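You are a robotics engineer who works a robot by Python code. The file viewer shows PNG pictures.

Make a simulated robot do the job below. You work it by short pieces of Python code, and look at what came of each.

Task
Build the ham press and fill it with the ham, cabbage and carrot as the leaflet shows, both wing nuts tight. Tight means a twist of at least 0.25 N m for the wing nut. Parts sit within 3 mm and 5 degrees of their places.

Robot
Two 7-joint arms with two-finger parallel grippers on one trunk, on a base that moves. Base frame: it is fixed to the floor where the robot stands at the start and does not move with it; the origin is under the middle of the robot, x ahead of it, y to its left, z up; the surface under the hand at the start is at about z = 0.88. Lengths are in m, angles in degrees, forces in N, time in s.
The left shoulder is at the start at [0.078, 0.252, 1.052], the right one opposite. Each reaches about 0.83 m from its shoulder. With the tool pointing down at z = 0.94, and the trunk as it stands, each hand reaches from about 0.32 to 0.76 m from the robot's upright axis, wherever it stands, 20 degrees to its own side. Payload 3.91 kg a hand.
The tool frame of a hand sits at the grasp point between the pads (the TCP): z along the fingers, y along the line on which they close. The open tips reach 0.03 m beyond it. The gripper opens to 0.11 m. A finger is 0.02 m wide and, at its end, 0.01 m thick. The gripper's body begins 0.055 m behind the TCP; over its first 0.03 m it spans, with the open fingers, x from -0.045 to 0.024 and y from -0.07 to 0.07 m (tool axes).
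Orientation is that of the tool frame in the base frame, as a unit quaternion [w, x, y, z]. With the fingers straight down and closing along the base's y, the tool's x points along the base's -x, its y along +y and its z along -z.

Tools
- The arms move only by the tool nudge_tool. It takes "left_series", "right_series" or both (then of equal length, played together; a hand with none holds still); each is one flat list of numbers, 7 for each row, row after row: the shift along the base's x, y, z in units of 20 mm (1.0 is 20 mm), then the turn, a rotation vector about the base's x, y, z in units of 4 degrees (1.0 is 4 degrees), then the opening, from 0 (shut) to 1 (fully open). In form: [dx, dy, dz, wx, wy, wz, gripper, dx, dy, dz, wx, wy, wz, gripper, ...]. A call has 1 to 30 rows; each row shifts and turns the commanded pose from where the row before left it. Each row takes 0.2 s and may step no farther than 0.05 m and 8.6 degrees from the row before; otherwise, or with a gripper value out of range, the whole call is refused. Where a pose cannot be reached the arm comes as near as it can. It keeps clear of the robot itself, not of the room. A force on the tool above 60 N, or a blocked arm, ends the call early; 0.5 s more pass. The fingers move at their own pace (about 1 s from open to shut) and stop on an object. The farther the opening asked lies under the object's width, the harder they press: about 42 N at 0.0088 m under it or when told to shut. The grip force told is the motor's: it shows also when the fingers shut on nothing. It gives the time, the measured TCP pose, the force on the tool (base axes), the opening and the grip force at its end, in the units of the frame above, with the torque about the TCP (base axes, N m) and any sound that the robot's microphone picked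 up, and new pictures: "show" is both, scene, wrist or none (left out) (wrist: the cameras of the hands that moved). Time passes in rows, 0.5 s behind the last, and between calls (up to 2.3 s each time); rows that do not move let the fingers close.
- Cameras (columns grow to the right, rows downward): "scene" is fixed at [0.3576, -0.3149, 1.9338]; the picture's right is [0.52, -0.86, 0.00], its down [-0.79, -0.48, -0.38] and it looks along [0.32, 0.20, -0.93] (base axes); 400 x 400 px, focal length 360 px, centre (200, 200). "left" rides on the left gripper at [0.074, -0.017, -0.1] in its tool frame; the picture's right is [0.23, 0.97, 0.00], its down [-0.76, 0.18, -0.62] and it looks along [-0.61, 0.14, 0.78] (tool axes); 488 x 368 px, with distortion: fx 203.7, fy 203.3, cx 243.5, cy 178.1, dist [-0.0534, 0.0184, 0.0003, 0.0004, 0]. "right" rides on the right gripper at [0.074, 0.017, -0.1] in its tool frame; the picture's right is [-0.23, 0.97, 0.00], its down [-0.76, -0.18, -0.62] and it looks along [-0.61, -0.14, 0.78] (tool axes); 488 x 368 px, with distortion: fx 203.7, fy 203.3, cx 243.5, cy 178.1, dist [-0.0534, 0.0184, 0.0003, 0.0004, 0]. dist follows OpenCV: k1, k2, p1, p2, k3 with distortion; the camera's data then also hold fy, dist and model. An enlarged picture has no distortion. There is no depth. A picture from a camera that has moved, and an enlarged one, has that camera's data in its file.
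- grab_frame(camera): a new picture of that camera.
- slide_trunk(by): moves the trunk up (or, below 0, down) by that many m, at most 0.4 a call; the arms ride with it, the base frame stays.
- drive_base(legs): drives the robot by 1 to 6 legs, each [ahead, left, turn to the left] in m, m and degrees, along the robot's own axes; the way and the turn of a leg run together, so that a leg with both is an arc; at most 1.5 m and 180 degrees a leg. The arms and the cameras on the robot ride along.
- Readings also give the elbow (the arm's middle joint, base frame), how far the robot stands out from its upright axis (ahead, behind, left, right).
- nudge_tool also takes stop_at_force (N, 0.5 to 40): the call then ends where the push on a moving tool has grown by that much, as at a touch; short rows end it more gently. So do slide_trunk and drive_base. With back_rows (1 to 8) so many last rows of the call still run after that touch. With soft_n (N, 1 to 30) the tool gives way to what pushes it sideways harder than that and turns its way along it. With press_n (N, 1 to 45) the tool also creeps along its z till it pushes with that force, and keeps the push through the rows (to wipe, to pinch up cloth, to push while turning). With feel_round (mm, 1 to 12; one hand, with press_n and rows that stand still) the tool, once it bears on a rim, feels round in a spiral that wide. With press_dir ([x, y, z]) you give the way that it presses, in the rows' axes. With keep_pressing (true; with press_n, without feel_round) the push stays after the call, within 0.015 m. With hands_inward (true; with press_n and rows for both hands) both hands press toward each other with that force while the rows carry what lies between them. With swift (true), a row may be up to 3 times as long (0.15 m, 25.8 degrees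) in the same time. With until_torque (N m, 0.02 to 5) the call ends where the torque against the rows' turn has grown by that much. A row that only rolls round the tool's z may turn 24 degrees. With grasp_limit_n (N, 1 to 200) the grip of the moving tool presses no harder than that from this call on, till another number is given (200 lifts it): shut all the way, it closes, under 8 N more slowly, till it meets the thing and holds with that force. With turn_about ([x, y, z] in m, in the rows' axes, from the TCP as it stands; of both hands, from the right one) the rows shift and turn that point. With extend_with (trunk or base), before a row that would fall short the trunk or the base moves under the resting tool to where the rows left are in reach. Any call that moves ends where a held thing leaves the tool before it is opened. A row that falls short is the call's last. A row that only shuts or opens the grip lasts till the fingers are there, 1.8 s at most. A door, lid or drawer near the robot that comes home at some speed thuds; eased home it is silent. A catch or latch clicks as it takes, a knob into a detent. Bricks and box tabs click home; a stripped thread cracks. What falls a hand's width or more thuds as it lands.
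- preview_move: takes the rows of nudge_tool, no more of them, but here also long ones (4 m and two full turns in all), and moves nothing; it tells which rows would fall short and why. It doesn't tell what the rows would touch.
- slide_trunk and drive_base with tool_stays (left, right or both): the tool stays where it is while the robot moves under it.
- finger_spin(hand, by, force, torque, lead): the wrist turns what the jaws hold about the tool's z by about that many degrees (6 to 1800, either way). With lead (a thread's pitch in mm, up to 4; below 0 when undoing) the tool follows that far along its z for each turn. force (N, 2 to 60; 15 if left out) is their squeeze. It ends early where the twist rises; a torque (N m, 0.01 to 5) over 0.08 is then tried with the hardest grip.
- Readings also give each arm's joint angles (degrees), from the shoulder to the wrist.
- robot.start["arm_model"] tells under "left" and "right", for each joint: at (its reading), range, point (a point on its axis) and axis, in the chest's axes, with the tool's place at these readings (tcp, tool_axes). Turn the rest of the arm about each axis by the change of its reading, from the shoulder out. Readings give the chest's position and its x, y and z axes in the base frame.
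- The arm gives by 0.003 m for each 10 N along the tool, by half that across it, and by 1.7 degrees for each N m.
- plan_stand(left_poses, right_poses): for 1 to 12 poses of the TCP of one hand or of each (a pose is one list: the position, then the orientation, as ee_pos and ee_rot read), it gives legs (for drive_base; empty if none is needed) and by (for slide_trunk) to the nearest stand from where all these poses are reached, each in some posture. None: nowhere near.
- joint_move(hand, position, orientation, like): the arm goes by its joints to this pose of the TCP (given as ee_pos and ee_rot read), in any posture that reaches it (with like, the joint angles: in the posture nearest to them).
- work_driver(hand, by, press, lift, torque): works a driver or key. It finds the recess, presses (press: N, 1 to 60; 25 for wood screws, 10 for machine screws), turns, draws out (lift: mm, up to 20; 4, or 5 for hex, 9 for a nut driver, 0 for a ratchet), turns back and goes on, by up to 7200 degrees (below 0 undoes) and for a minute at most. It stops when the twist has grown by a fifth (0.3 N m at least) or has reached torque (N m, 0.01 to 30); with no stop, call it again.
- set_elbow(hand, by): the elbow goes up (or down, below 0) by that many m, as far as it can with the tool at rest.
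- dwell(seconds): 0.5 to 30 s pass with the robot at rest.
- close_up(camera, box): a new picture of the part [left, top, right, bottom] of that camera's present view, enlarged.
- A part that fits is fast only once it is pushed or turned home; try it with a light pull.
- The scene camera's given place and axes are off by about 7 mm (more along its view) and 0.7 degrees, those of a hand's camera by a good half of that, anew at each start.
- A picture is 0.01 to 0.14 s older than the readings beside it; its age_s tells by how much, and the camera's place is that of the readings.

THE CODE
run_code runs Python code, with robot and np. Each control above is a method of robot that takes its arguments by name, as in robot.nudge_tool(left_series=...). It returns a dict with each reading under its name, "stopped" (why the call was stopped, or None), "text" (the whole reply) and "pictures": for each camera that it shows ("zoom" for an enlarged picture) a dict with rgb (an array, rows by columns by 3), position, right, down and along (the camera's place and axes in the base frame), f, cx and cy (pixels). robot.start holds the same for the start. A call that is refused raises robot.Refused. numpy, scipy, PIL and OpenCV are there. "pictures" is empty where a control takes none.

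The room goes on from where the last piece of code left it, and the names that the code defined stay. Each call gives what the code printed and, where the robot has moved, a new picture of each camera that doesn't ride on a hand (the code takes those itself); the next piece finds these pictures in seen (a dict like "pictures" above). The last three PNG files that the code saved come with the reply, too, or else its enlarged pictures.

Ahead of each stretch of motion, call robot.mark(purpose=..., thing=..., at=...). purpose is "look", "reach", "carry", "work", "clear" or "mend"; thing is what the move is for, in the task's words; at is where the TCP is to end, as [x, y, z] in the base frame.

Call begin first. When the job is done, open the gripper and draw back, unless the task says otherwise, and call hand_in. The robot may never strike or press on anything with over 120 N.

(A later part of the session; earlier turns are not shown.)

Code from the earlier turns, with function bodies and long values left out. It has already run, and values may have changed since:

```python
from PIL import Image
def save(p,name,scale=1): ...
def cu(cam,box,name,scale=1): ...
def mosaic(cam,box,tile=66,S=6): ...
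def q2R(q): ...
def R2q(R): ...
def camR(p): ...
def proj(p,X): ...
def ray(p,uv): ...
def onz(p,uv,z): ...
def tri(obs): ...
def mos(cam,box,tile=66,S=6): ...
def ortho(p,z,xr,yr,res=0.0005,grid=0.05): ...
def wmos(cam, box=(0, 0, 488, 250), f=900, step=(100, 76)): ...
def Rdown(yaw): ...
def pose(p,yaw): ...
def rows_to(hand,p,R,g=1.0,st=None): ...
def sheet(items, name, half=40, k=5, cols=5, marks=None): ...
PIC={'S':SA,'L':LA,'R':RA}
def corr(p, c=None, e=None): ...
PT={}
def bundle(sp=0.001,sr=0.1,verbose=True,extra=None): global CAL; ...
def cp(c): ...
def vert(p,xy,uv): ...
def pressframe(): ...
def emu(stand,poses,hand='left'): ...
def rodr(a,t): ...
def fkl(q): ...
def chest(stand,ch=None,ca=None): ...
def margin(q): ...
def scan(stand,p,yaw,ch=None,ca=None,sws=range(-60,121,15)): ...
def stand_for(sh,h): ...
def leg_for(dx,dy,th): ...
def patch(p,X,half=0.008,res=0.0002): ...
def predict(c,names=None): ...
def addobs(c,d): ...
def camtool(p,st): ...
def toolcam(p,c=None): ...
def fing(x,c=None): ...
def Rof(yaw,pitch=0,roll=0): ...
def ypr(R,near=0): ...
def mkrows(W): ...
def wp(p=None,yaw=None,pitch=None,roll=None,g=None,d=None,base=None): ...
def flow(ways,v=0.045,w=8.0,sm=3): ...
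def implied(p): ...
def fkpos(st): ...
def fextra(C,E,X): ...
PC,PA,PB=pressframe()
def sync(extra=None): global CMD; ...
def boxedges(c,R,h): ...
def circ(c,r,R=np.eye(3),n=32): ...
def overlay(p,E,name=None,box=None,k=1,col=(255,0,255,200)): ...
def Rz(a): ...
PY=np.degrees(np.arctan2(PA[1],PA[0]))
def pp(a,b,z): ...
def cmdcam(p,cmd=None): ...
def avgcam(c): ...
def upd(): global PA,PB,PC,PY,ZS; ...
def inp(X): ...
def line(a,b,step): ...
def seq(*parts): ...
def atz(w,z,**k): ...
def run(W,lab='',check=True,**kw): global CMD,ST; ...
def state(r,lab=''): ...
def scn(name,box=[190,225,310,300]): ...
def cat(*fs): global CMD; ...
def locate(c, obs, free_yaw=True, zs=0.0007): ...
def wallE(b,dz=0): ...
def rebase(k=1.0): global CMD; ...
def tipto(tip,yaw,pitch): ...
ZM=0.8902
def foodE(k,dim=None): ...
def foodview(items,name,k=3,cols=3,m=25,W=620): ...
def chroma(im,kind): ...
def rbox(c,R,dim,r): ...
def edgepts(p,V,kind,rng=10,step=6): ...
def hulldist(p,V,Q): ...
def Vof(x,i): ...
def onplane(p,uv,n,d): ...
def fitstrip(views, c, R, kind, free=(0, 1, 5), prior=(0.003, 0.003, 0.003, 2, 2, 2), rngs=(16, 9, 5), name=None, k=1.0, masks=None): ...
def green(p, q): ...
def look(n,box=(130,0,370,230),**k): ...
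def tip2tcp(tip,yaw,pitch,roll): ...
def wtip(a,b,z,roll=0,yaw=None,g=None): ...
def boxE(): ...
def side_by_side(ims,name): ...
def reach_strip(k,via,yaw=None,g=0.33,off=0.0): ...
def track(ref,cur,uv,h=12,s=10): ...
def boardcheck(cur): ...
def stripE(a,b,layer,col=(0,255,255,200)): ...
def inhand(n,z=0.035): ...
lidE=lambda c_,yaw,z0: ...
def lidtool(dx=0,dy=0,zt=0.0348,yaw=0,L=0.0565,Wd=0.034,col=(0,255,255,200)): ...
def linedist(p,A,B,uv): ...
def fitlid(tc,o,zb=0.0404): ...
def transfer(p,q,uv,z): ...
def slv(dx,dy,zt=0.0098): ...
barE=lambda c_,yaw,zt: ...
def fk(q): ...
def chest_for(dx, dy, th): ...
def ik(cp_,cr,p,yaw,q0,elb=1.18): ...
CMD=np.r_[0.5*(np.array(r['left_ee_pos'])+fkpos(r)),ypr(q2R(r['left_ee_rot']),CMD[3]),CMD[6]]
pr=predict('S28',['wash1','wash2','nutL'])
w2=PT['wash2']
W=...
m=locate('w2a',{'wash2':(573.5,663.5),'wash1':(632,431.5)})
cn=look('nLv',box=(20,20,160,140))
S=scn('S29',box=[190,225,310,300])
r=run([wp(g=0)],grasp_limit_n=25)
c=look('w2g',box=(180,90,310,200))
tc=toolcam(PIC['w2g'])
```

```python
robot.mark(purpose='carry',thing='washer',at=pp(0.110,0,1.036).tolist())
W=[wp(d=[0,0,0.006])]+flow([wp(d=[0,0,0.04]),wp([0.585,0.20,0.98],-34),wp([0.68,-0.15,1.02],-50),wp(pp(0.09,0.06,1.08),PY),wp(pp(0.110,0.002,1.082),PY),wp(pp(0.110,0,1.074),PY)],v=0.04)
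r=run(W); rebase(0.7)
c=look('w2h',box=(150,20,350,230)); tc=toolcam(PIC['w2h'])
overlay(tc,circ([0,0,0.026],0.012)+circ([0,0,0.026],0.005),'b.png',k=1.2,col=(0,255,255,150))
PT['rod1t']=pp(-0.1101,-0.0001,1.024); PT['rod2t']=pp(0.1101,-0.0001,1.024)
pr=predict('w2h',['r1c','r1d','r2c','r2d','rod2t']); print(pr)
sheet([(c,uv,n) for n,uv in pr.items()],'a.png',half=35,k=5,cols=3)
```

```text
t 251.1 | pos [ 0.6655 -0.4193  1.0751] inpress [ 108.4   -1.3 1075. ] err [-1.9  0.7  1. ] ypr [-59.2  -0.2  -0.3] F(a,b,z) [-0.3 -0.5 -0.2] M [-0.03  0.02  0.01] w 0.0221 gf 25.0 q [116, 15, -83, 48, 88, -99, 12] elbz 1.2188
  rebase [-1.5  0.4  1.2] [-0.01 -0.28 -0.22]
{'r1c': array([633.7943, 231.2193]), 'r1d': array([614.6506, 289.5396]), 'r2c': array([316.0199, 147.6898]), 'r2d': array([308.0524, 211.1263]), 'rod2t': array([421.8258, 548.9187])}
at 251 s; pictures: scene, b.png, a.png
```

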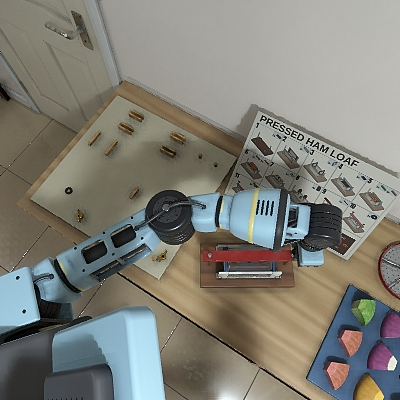

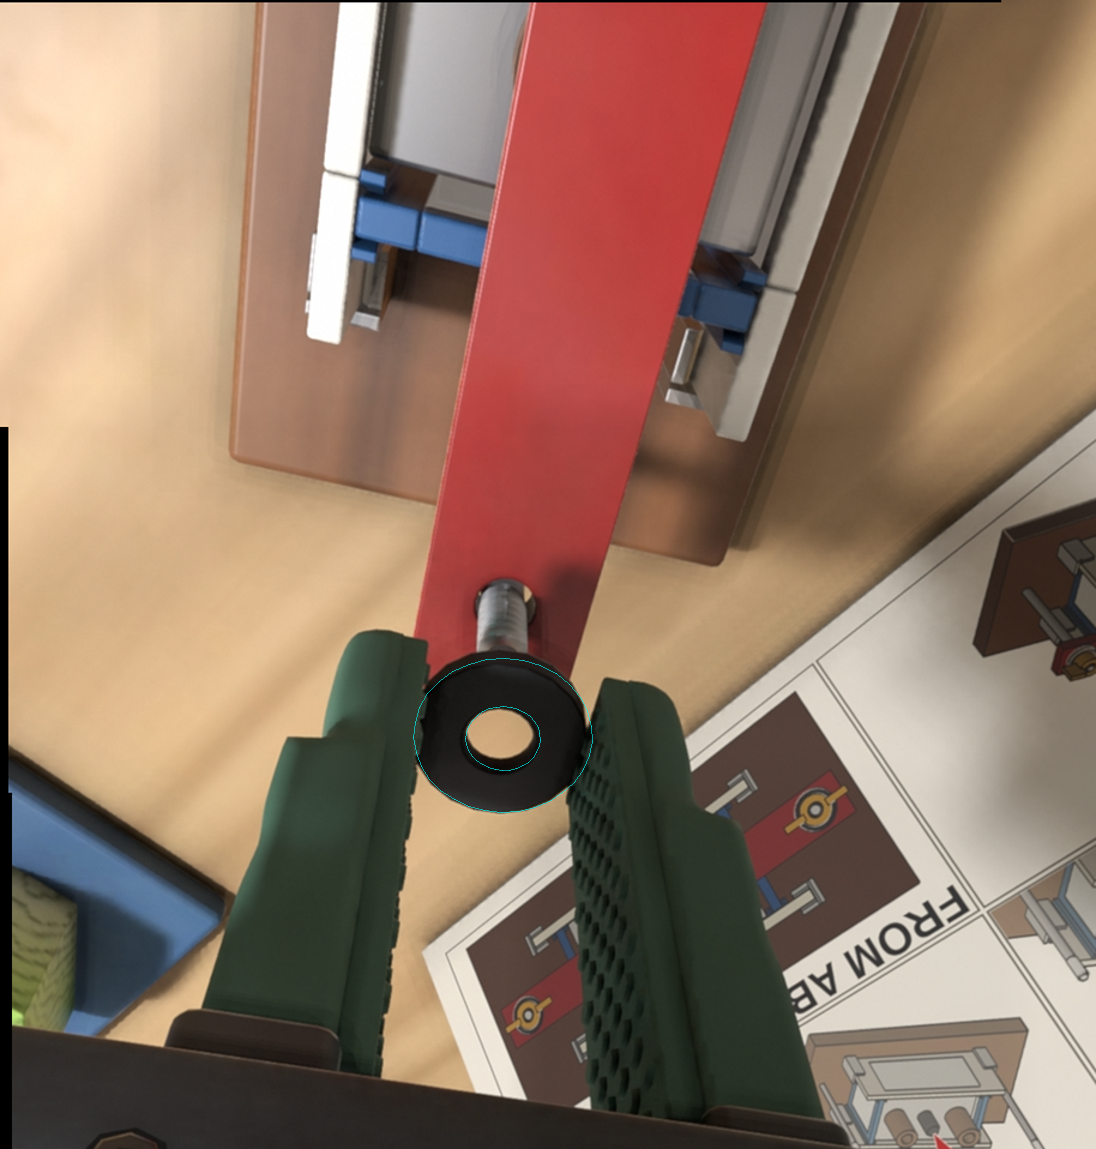

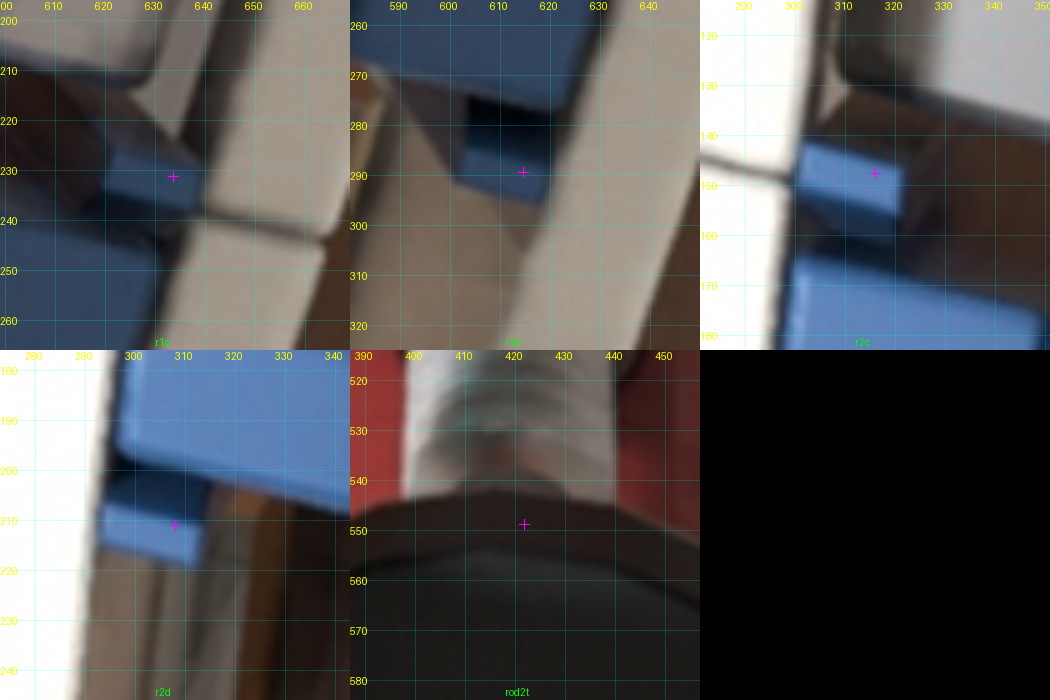

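```python
m=locate('w2h',{'r1c':(629.3,231.5),'r1d':(611,290),'r2c':(311.3,148.7),'r2d':(303.3,212.7)}); print(inp(CMD[:3]))
q=corr(cmdcam(PIC['w2h'],m)); print(proj(q,PT['rod2t']))
CMD[:3]=0.85*m[:3]+0.15*CMD[:3]
W=[wp(pp(0.1099,0.0003,z),PY) for z in (1.069,1.064,1.059,1.056,1.054,1.052,1.049,1.045,1.041,1.038,1.0362)]
r=run(W,stop_at_force=2); print(r['stopped'])
c=look('w2d',box=(150,20,350,230)); save(c,'b.png',1)
```

```text
located [ 108.8    0.  1074.9] [-0.09 -0.14 -0.12] res [ 0.2  0.2 -0.4  0.1 -0.1  0.1  0.2 -0.5]
[ 109.2   -0.8 1074.9]
[[417.3245 550.0418]]
 t 253.0 | pos [ 0.6681 -0.4201  1.0526] inpress [ 110.2   -0.3 1052.8] err [-0.4 -0.5  0. ] ypr [-59.2  -0.2  -0.3] F(a,b,z) [-0.2  0.2  0. ] M [-0.03  0.01  0.01] w 0.0221 gf 24.8 q [114, 15, -83, 48, 87, -97, 12] elbz 1.2039
   STOP stopped in row 7 (left hand): the force on the tool changed by as much as was asked; the commanded pose now lies on the row's line, as far along as the tool got
stopped in row 7 (left hand): the force on the tool changed by as much as was asked; the commanded pose now lies on the row's line, as far along as the tool got
at 253 s; pictures: scene, b.png
```

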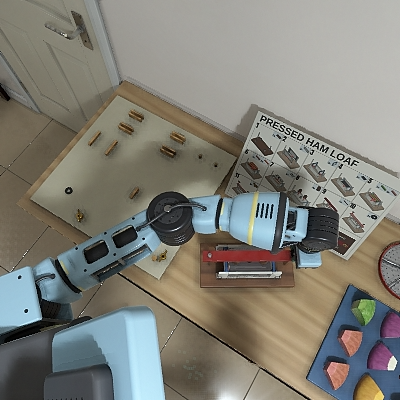

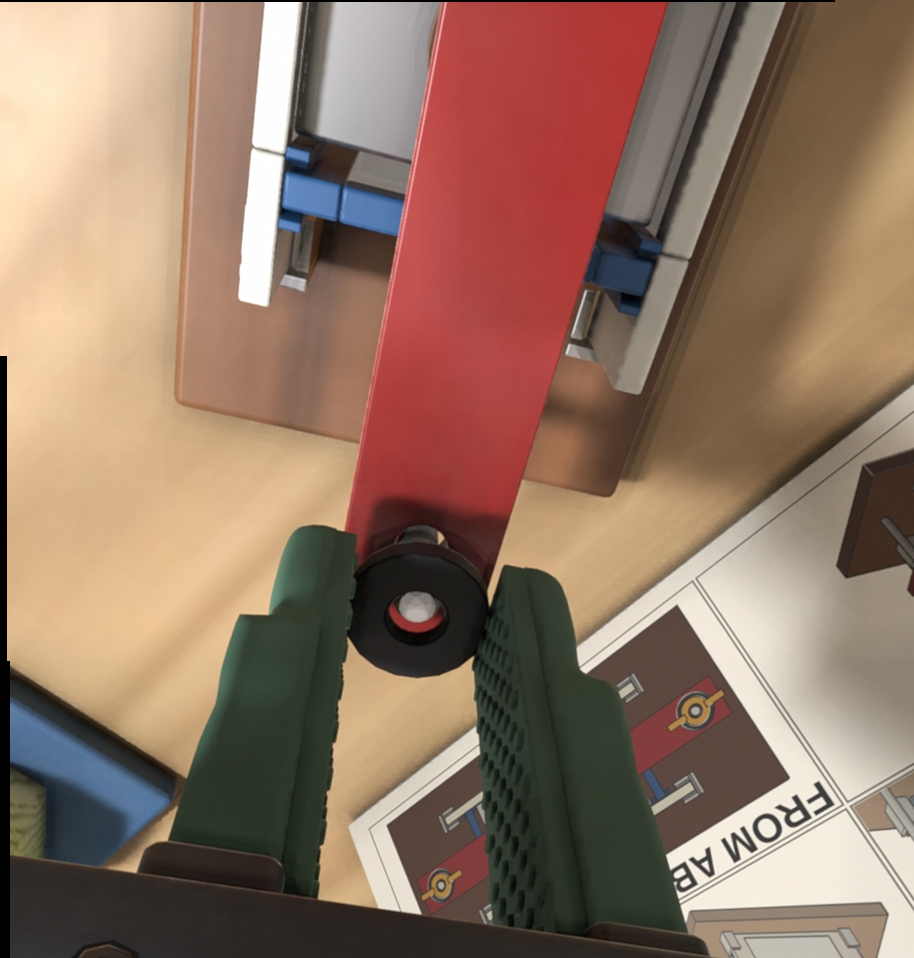

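```python
tc1=toolcam(PIC['w2h']); tc2=toolcam(PIC['w2d'])
ims=[overlay(t,circ([0,0,0.026],0.012)+circ([0,0,0.026],0.005)+circ([0,0,0.0286],0.003),None,box=(330,510,510,700),k=4,col=(0,255,255,110)) for t in (tc1,tc2)]
ims=[Image.fromarray(np.clip(255*(np.asarray(i.convert('RGB'))/255.)**0.6,0,255).astype(np.uint8)) for i in ims]
side_by_side(ims,'a.png')
pr=predict('w2d',['r1c','r1d','r2c','r2d']); print(pr)
sheet([(c,uv,n) for n,uv in pr.items()],'b.png',half=25,k=6,cols=4)
```

```text
{'r1c': array([653.7019, 248.1308]), 'r1d': array([631.7323, 311.7534]), 'r2c': array([301.1924, 155.5718]), 'r2d': array([292.8768, 225.5878])}
at 253 s; pictures: a.png, b.png
```

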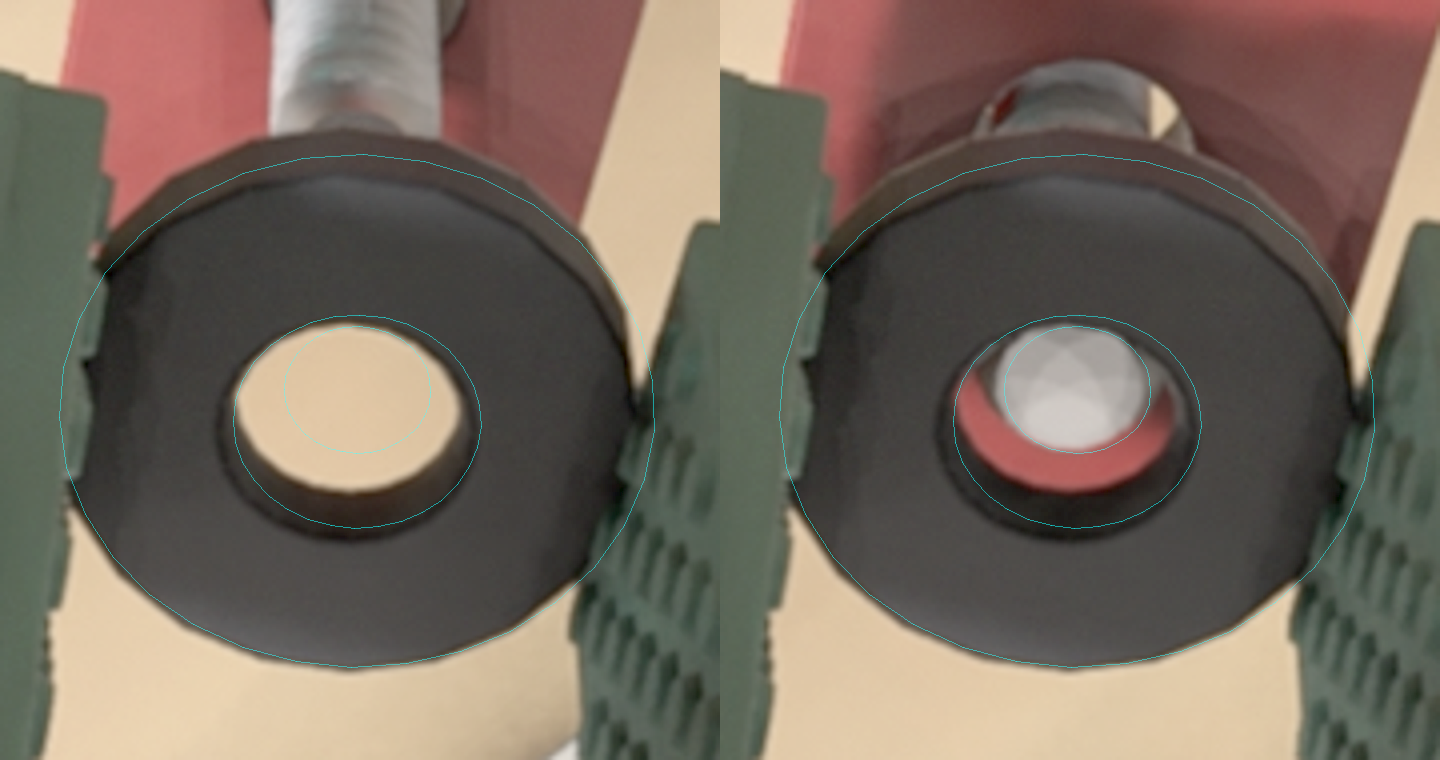

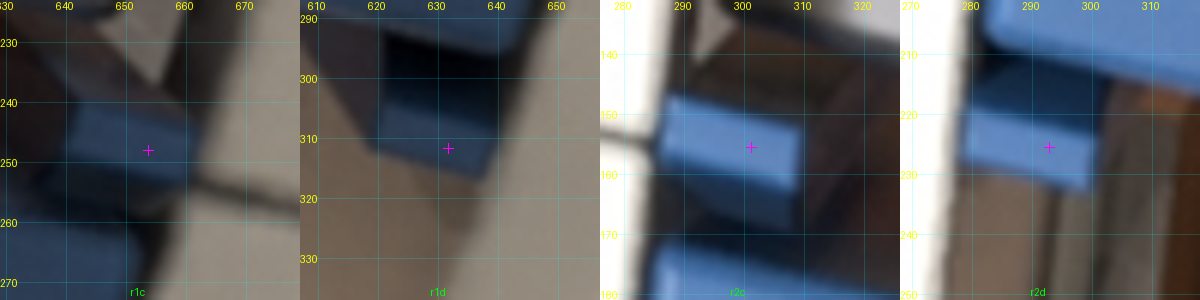

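```python
m=locate('w2d',{'r1c':(651,247),'r1d':(629.5,310.5),'r2c':(297.7,154.7),'r2d':(289.5,225.7)}); print(inp(CMD[:3]))
q=corr(cmdcam(PIC['w2d'],m)); print(proj(q,PT['rod2t']),(330+352/4,510+385/4))
print(onz(tc2,(330+352/4,510+385/4),m[2]-1.024),onz(tc2,(330+345/4,510+432/4),0.026),onz(tc2,(330+348/4,510+382/4),0.030))
```

```text
located [ 110.1    0.4 1052.9] [-0.01 -0.13 -0.17] res [ 0.1  0.  -0.2  0.3  0.   0.2  0.1 -0.6]
[ 109.9    0.3 1052.8]
[[415.7376 605.7489]] (418.0, 606.25)
[ 0.     -0.0002  0.0289] [-0.0005 -0.0004  0.026 ] [-0.0005 -0.0003  0.03  ]
at 253 s; pictures: none, as the robot has not moved
```

```python
CMD[:3]=0.85*m[:3]+0.15*CMD[:3]
W=[wp(pp(0.1095,0.0005,z),PY) for z in (1.0522,1.0505,1.048,1.045,1.041,1.038,1.0362)]
r=run(W,stop_at_force=3); print(r['stopped'])
c=look('w2e',box=(150,20,350,230)); save(c,'b.png',1)
```

```text
t 254.8 | pos [ 0.6683 -0.4183  1.0372] inpress [ 109.1    0.2 1037. ] err [-0.5  0.2  0.8] ypr [-59.2  -0.2  -0.3] F(a,b,z) [ 1.  -1.2  2. ] M [-0.03 -0.01  0.03] w 0.0213 gf 22.3 q [112, 16, -83, 49, 86, -96, 13] elbz 1.1995
None
at 255 s; pictures: scene, b.png
```

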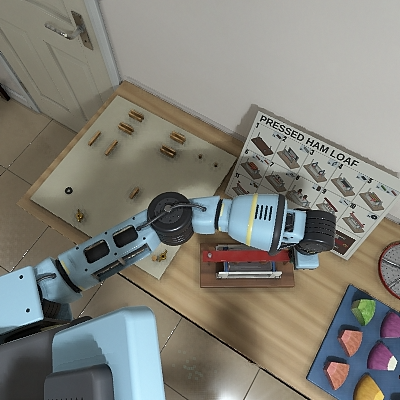

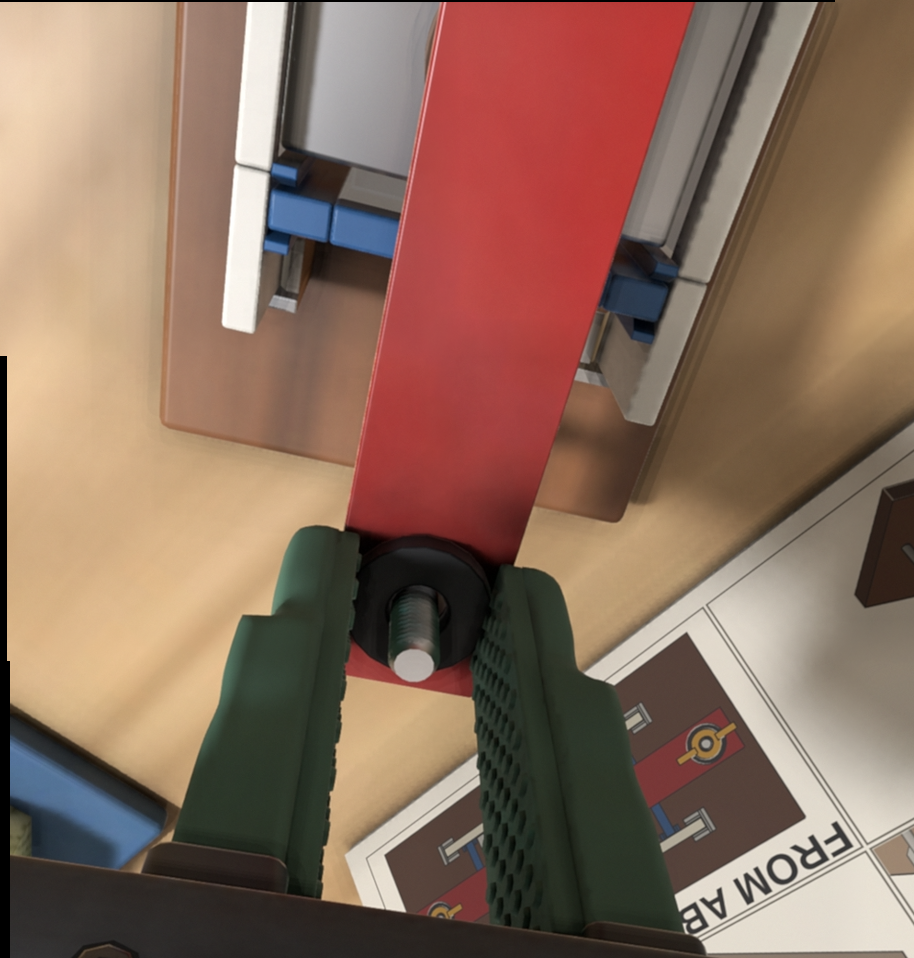

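```python
robot.mark(purpose='clear',thing='washer',at=pp(0.110,0,1.075).tolist())
r=run([wp(g=0.26)])
w1=PT['wash1']
robot.mark(purpose='reach',thing='washer',at=[w1[0],w1[1],0.920])
W=[wp(d=[0,0,0.008]),wp(d=[0,0,0.02])]
c0=CMD.copy(); CMD=W[-1].copy()
W+=flow([wp(d=[0,0,0.015]),wp(pp(0.095,0.04,1.08),g=0.3),wp([0.66,-0.12,1.06],-48,g=0.31),wp([0.58,0.16,1.01],-35,g=0.31),wp([w1[0]+0.003,w1[1]-0.012,0.985],-31,g=0.31),wp([w1[0],w1[1],0.96],-31,g=0.31),wp([w1[0],w1[1],0.935],-31,g=0.31)])
CMD=c0
r=run(W); rebase(0.8)
c=look('w1a',box=(180,60,320,200))
overlay(c,circ(w1,0.012)+circ(w1,0.005),'b.png',k=1.5)
S=scn('S30',box=[190,225,310,300]); boardcheck(S)
overlay(S,circ(pp(0.110,0,1.0085),0.012)+circ(pp(0.110,0,1.024),0.003),'s.png',box=(480,100,720,280),k=4)
```

```text
t 255.4 | pos [ 0.6667 -0.4193  1.0358] inpress [ 109.2   -0.7 1035.8] err [-1.2 -0.3 -0.4] ypr [-59.1   0.2  -0.1] F(a,b,z) [0.2 0.  0.8] M [ 0.   -0.01  0.02] w 0.0286 gf 0.0 q [112, 15, -83, 48, 86, -96, 12] elbz 1.1975
 t 260.3 | pos [0.5335 0.271  0.9354] inpress [-551.7  239.3  935.4] err [-0.4  0.1  0.4] ypr [-31.2   0.1  -0.1] F(a,b,z) [-0.5  0.8  0. ] M [ 0.02  0.01 -0.04] w 0.0339 gf 0.1 q [107, 134, -100, 117, 86, -77, -10] elbz 1.1942
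  rebase [-0.2 -0.1  0.4] [-0.3   0.17 -0.16]
rod1 [0.0, -0.0] 0.96 | rod2 [0.0, 0.12] 0.60 | s1 [-4.6, -4.6] 0.51 | s3 [4.6, 2.07] 0.39 | s2 [-0.12, -0.0] 0.95 | s4 [-0.12, 0.12] 0.94 | cornerNL [-0.12, 0.12] 0.82 | cornerNR [0.0, -0.0] 1.00 | cornerFR [0.0, -0.12] 0.98 | w1L [0.46, -0.46] 0.96 | w1R [0.8, -0.46] 0.97 | w2L [-0.12, 0.12] 1.00 | w2R [-0.12, 0.34] 1.00 |
at 260 s; pictures: scene, b.png, s.png
```

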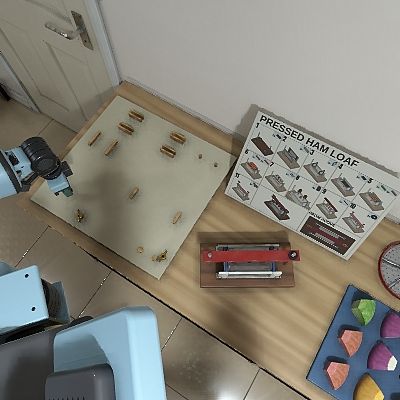

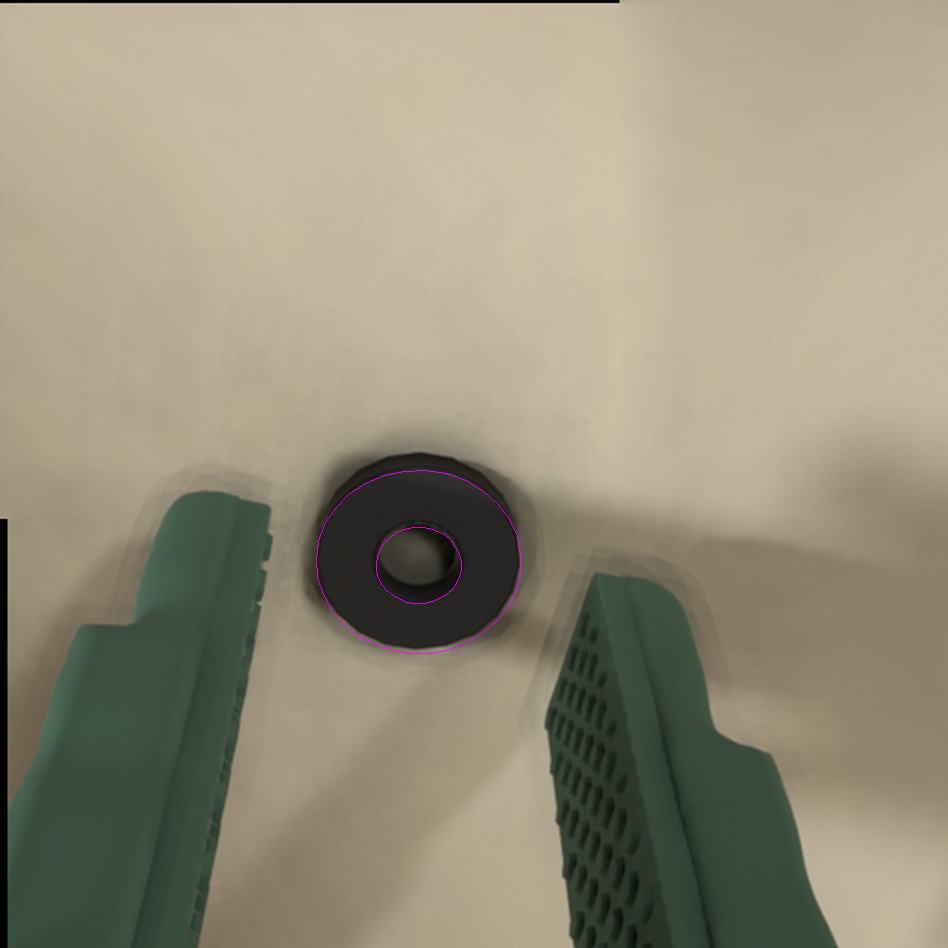

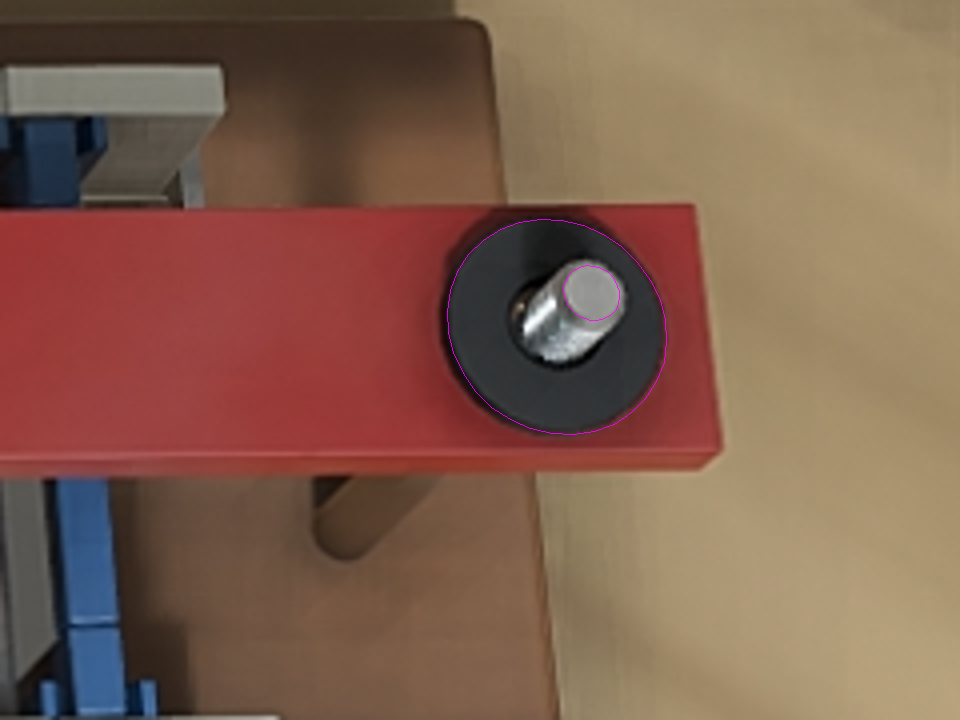

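```python
m=locate('w1a',{'wash1':(278,372.7)}); print(m[:3]-CMD[:3]); CMD[:3]=0.8*m[:3]+0.2*CMD[:3]
r=run([wp([w1[0],w1[1],z],g=0.265) for z in (0.930,0.925,0.9225,0.9215,0.9207,0.920,0.9193,0.9186,0.918)],stop_at_force=2.5); print(r['stopped'])
r=run([wp(g=0)],grasp_limit_n=25)
look('w1g',box=(180,90,310,200))
robot.mark(purpose='carry',thing='washer',at=pp(-0.110,0,1.036).tolist())
W=[wp(d=[0,0,0.006])]+flow([wp(d=[0,0,0.04]),wp([0.555,0.22,0.98],-34),wp([0.605,-0.02,1.03],-48),wp(pp(-0.125,0.05,1.09),PY),wp(pp(-0.110,0.002,1.092),PY),wp(pp(-0.110,0,1.086),PY)],v=0.04)
r=run(W); rebase(0.7)
c=look('w1h',box=(150,20,350,230)); tc=toolcam(PIC['w1h']); save(c,'b.png',1)
def bright(im,g=0.6): return Image.fromarray(np.clip(255*(np.asarray(im.convert('RGB'))/255.)**g,0,255).astype(np.uint8))
bright(overlay(tc,circ([0,0,0.026],0.012)+circ([0,0,0.026],0.005)+circ([0,0,CMD[2]-1.024],0.0032),None,box=(330,460,510,700),k=4,col=(0,255,255,110))).save('a.png')
```

```text
located [-550.7  240.2  935.4] [27.96  0.08 -0.08] res [0. 0.]
[ 0.001  -0.0001  0.0001]
 t 262.5 | pos [0.5325 0.2713 0.9199] inpress [-552.8  238.8  919.9] err [-1.4  0.8  0. ] ypr [-31.2   0.1  -0.1] F(a,b,z) [1.  0.1 0.5] M [0.02 0.03 0.  ] w 0.0294 gf 0.1 q [109, 134, -103, 116, 85, -76, -10] elbz 1.188
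   STOP stopped in row 8 (left hand): the force on the tool changed by as much as was asked; the commanded pose now lies on the row's line, as far along as the tool got
stopped in row 8 (left hand): the force on the tool changed by as much as was asked; the commanded pose now lies on the row's line, as far along as the tool got
 t 263.2 | pos [0.5325 0.2713 0.9198] inpress [-552.6  238.5  919.8] err [-1.5  0.5 -0. ] ypr [-31.2   0.1  -0.1] F(a,b,z) [ 0.   0.2 -0. ] M [0.01 0.03 0.  ] w 0.022 gf 23.8 q [109, 134, -103, 116, 85, -76, -10] elbz 1.191
 t 267.3 | pos [ 0.5524 -0.2316  1.0874] inpress [-110.2   -2.2 1086.9] err [-1.9 -1.   0.9] ypr [-59.1  -0.1  -0.1] F(a,b,z) [ 1.  -0.5  0.2] M [-0.01 -0.   -0.01] w 0.0222 gf 23.5 q [115, 52, -79, 113, 98, -102, 41] elbz 1.2118
  rebase [-1.4 -1.3  0.9] [ 0.05 -0.14 -0.07]
at 267 s; pictures: scene, b.png, a.png
```

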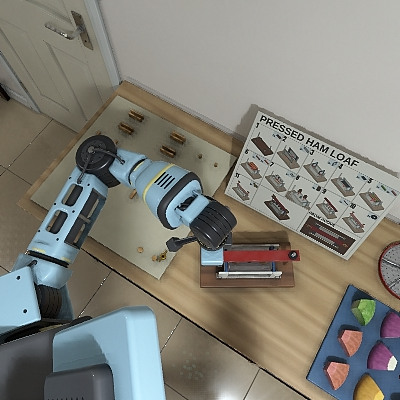

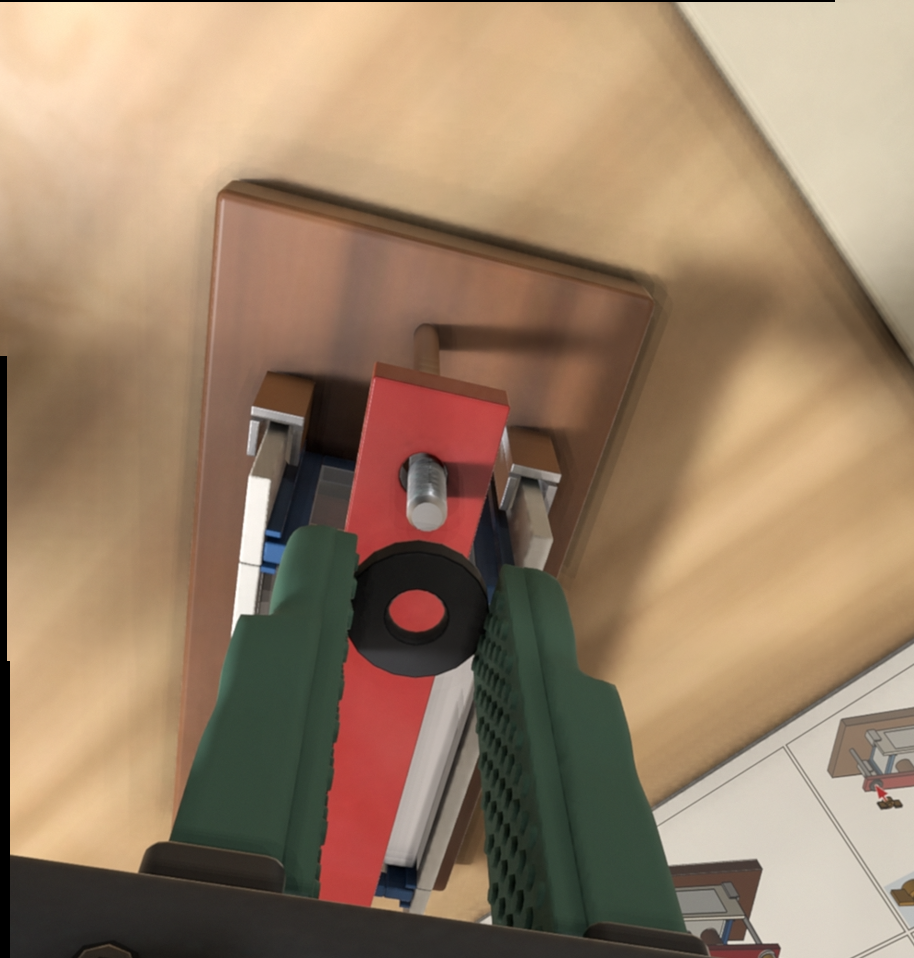

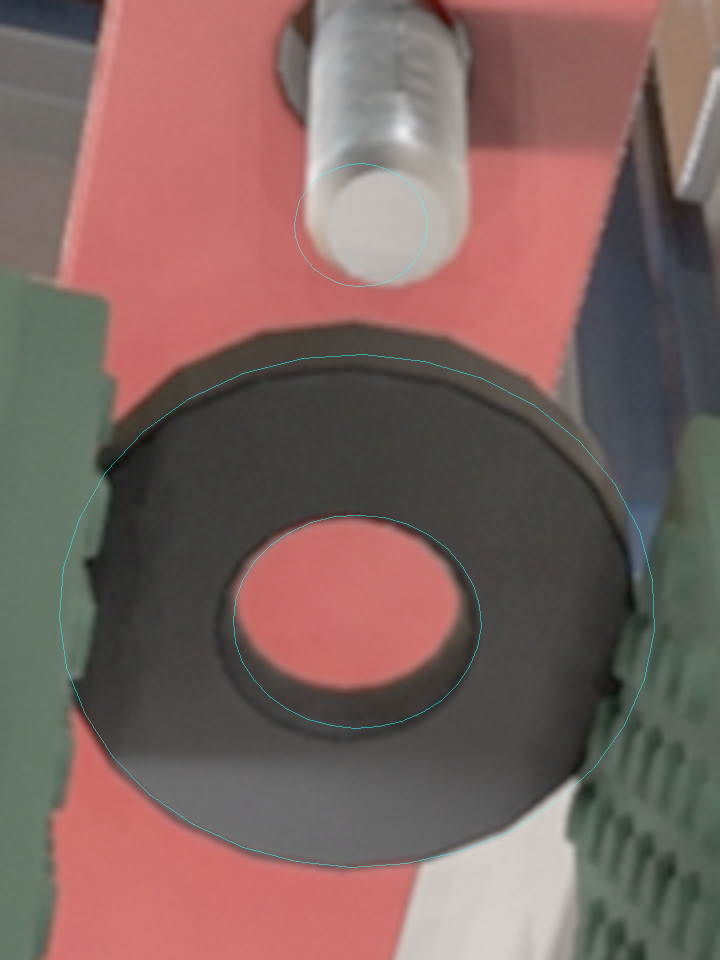

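```python
def tooloff(tc,uv,z): return onz(tc,uv,z).reshape(3)
wo=tooloff(tc,(330+345/4,460+628/4),0.026); ro=tooloff(tc,(330+387/4,460+227/4),CMD[2]-1.024); print(wo,ro)
def settarget(rod,ro):
    # TCP position from the rod's tip seen at ro in the tool frame
    global CMD
    p=PT[rod]-Rof(*CMD[3:6])@ro; print('  from rod',inp(p),'cmd',inp(CMD[:3])); CMD[:2]=p[:2]
settarget('rod1t',ro)
tgt=PT['rod1t']-Rof(PY,0,0)@np.r_[wo[:2],0]; print(inp(tgt))
r=run([wp([tgt[0],tgt[1],z],PY) for z in (1.079,1.069,1.060,1.0565)])
c=look('w1d',box=(150,20,350,230)); tc=toolcam(PIC['w1d']); rebase(0)
bright(overlay(tc,circ([wo[0],wo[1],CMD[2]-1.024],0.0032),None,box=(330,510,510,700),k=4,col=(0,255,255,110))).save('a.png')
```

```text
[-0.0003 -0.0004  0.026 ] [0.0002 0.0012 0.0627]
  from rod [-109.9   -1.3 1086.7] cmd [-109.8   -1.3 1086.7]
[-110.4    0.3 1024. ]
 t 268.4 | pos [ 0.5559 -0.2283  1.0553] inpress [-111.7    1.7 1054.8] err [ 0.4  1.8 -1.7] ypr [-58.9  -0.2  -0.1] F(a,b,z) [ 0.3  0.2 -0.3] M [ 0.    0.04 -0.02] w 0.0222 gf 24.0 q [112, 53, -80, 114, 94, -99, 41] elbz 1.195
  rebase [ 0.4  1.3 -1.1] [ 0.17 -0.2  -0.13]
at 268 s; pictures: scene, a.png
```

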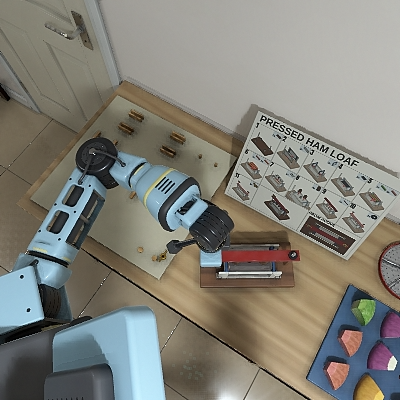

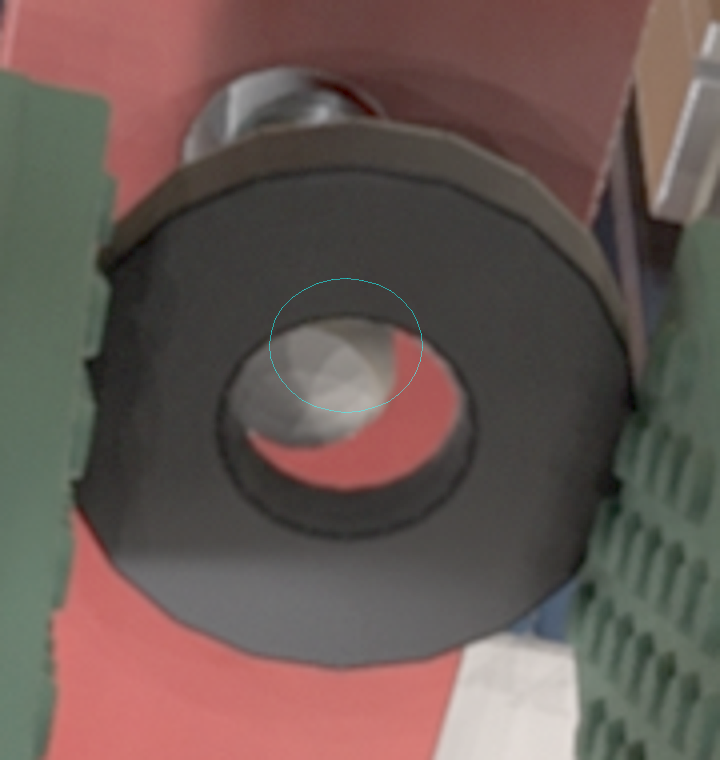

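```python
CMD[2]-=0.001
ro=tooloff(tc,(330+303/4,510+382/4),CMD[2]-1.024); print(ro); settarget('rod1t',ro)
r=run([wp([tgt[0],tgt[1],z],PY) for z in (1.0553,1.0545,1.053,1.051,1.048,1.045,1.041,1.038,1.0365)],stop_at_force=3); print(r['stopped'])
c=look('w1e',box=(150,20,350,230)); save(c,'b.png',1)
```

```text
[-0.0018 -0.002   0.0315]
  from rod [-111.9    1.9 1055.5] cmd [-110.4    0.3 1055.5]
 t 270.6 | pos [ 0.5532 -0.2309  1.0369] inpress [-110.1   -1.1 1036.5] err [-1.1 -1.   0. ] ypr [-59.1  -0.2  -0.1] F(a,b,z) [ 0.2 -0.1  0.6] M [ 0.01 -0.01  0.  ] w 0.0228 gf 27.6 q [110, 53, -81, 114, 92, -97, 41] elbz 1.1876
None
at 271 s; pictures: scene, b.png
```

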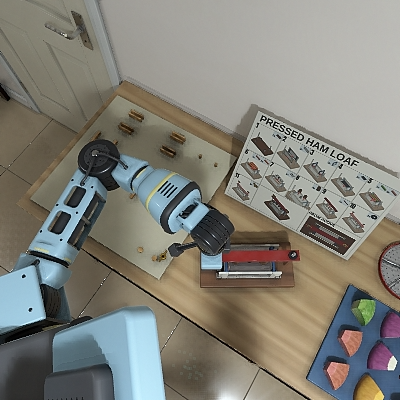

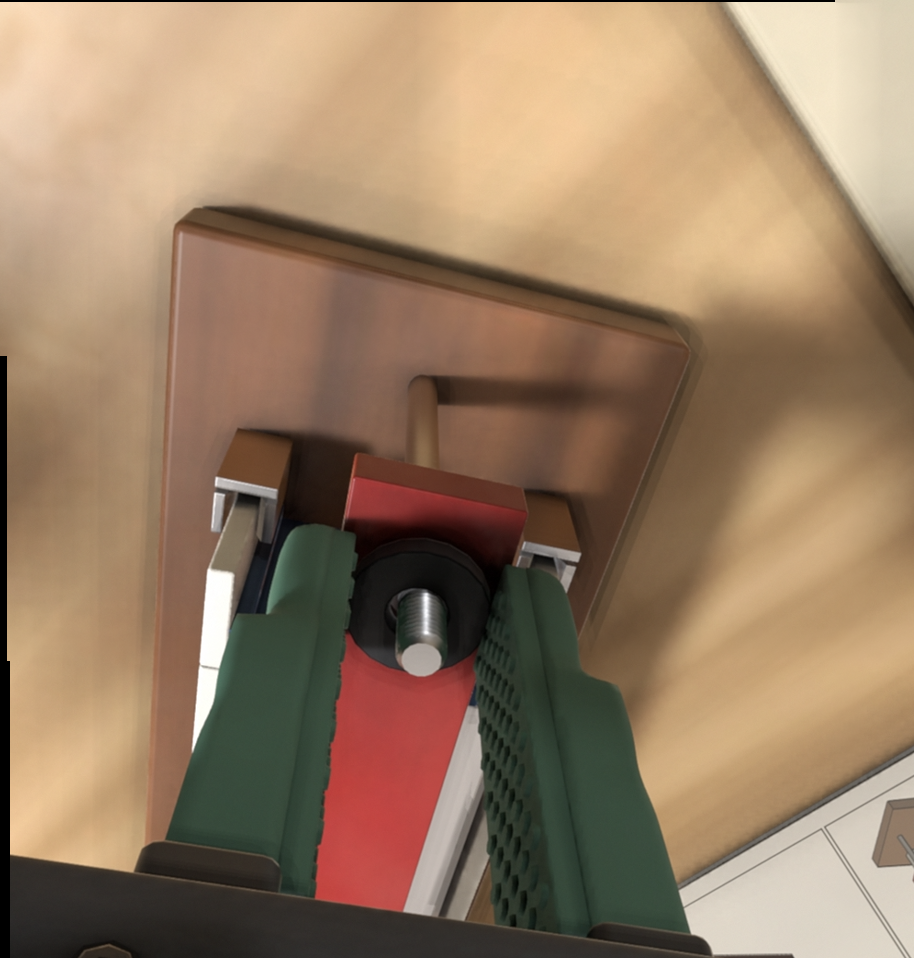

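```python
def nutE(c_,ang,z0,R=np.eye(3),r0=0.008,r1=0.022,zl=0.010,zh=0.020,t=0.0018,hub=0.009,hh=0.0115):
    c_=np.array([c_[0],c_[1],z0]); Rw=R@Rz(ang); up=R[:,2]
    E=circ(c_,hub,R)+circ(c_+up*hh,hub,R)+circ(c_+up*hh,0.0042,R)
    for s_ in (1,-1): E+=boxedges(c_+Rw@np.array([s_*(r0+r1)/2,0,(zl+zh)/2]),Rw,[(r1-r0)/2,t,(zh-zl)/2])
    return E
cn=cp('nLv'); s16=cp('S16'); 
S=scn('S31',box=[45,180,115,250])
a1=overlay(cn,nutE(PT['nutL'],39,ZM),None,box=(80,40,560,330),k=2,col=(0,255,255,130))
u=proj(S,PT['nutL'])[0]; a2=overlay(S,nutE(PT['nutL'],39,ZM),None,box=(u[0]-55,u[1]-55,u[0]+55,u[1]+55),k=5.3,col=(0,255,255,130))
side_by_side([a1,a2],'a.png')
u=proj(s16,PT['nutR'])[0]; a3=overlay(s16,nutE(PT['nutR'],-3,ZM),None,box=(u[0]-80,u[1]-55,u[0]+50,u[1]+55),k=5.3,col=(0,255,255,130))
cf=cp('barf'); u=proj(cf,PT['nutR'])[0]; a4=overlay(cf,nutE(PT['nutR'],-3,ZM),None,box=(u[0]-130,u[1]-130,u[0]+110,u[1]+64),k=3,col=(0,255,255,130))
side_by_side([a3,a4],'b.png')
```

```text
at 271 s; pictures: a.png, b.png
```

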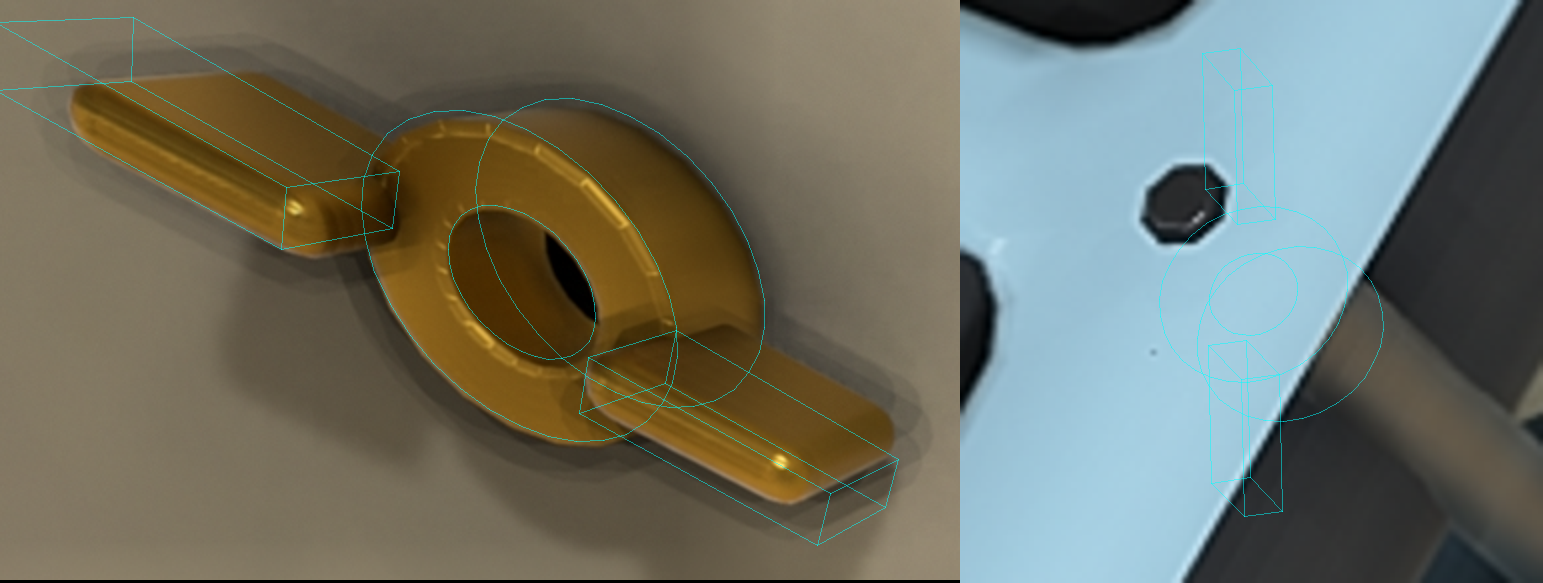

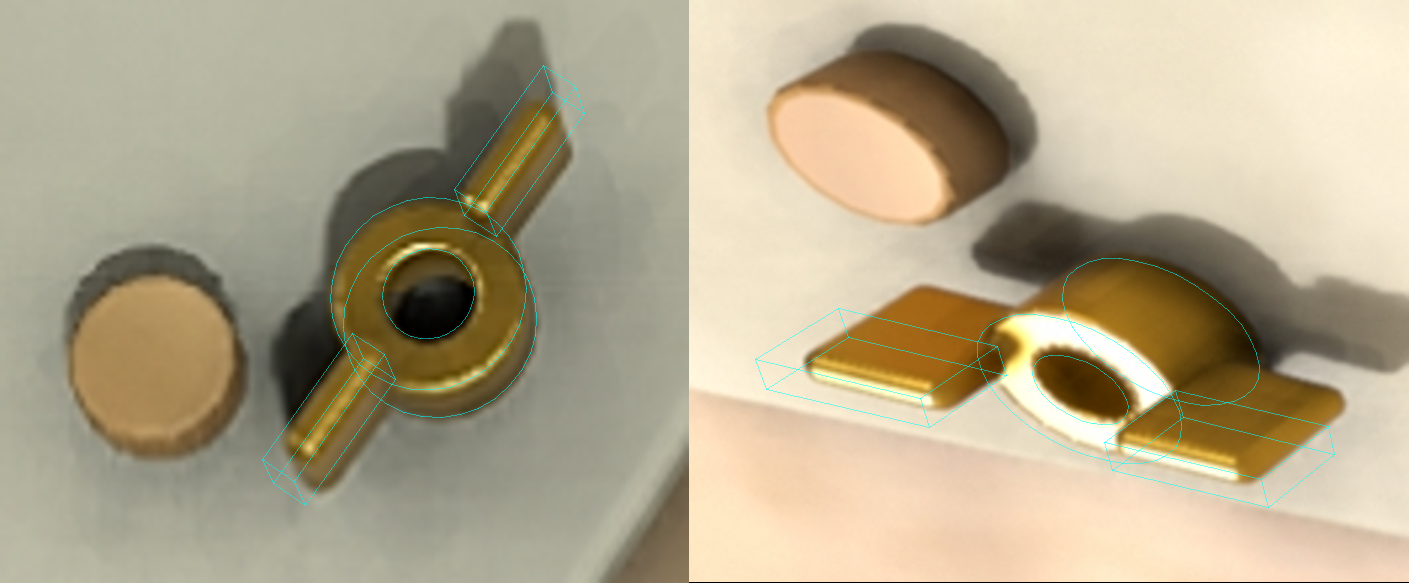

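```python
def nutE(c_,ang,z0,R=np.eye(3),r0=0.0075,r1=0.0195,zl=0.004,zh=0.019,t=0.0017,hub=0.009,hh=0.0113):
    c_=np.array([c_[0],c_[1],z0]); Rw=R@Rz(ang); up=R[:,2]
    E=circ(c_,hub,R)+circ(c_+up*hh,hub,R)+circ(c_+up*hh,0.0042,R)
    for s_ in (1,-1): E+=boxedges(c_+Rw@np.array([s_*(r0+r1)/2,0,(zl+zh)/2]),Rw,[(r1-r0)/2,t,(zh-zl)/2])
    return E
u=proj(s16,PT['nutR'])[0]; D=onz(s16,(u[0]-80+152/5.3,u[1]-55+357/5.3),ZM+0.007).reshape(3); nR=PT['nutR']; print(D,D-nR)
for y in (-4,-15,-20,-24,-28): print(y,np.round(Rz(-y)@(D-nR)*1000,1))
robot.mark(purpose='clear',thing='washer',at=pp(-0.110,0,1.07).tolist())
r=run([wp(g=0.265)])
robot.mark(purpose='reach',thing='wing nut',at=[nR[0],nR[1],0.9225])
W=[wp(d=[0,0,0.008]),wp(d=[0,0,0.02])]
c0=CMD.copy(); CMD=W[-1].copy()
W+=flow([wp(d=[0,0,0.012]),wp(pp(-0.135,0.005,1.07),-54,g=0.28),wp([nR[0]+0.004,nR[1]-0.012,1.02],-32,g=0.28),wp([nR[0],nR[1],0.98],-23,g=0.28),wp([nR[0],nR[1],0.945],-23,g=0.28)],v=0.035)
CMD=c0
r=run(W); rebase(0.8)
c=look('nRa',box=(170,50,330,200))
overlay(c,nutE(nR,-4,ZM)+circ(D,0.008),'b.png',k=1.6,col=(0,255,255,130))
S=scn('S32',box=[190,225,310,300]); save(S,'s.png',1.6)
```

```text
[ 0.4903 -0.084   0.8972] [-0.0173  0.0192 -0.0044]
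-4 [-18.6  18.   -4.4]
-15 [-21.7  14.1  -4.4]
-20 [-22.8  12.1  -4.4]
-24 [-23.6  10.5  -4.4]
-28 [-24.3   8.9  -4.4]
 t 271.1 | pos [ 0.5532 -0.2309  1.0369] inpress [-110.2   -1.3 1036.5] err [-1.3 -1.  -0. ] ypr [-59.1  -0.2  -0.1] F(a,b,z) [ 0.1 -0.   0.3] M [0.01 0.01 0.01] w 0.0287 gf 0.0 q [110, 53, -81, 114, 92, -97, 41] elbz 1.1876
 t 273.8 | pos [ 0.5076 -0.1035  0.9461] inpress [-243.    24.7  945.2] err [ 0.3 -0.6  0.2] ypr [-23.2   0.1  -0.1] F(a,b,z) [ 0.7 -0.3  0.5] M [ 0.    0.   -0.01] w 0.0311 gf 0.0 q [98, 77, -87, 137, 81, -86, 75] elbz 1.1651
  rebase [ 0.2 -0.6  0.4] [-0.21  0.03 -0.06]
at 274 s; pictures: scene, b.png, s.png
```

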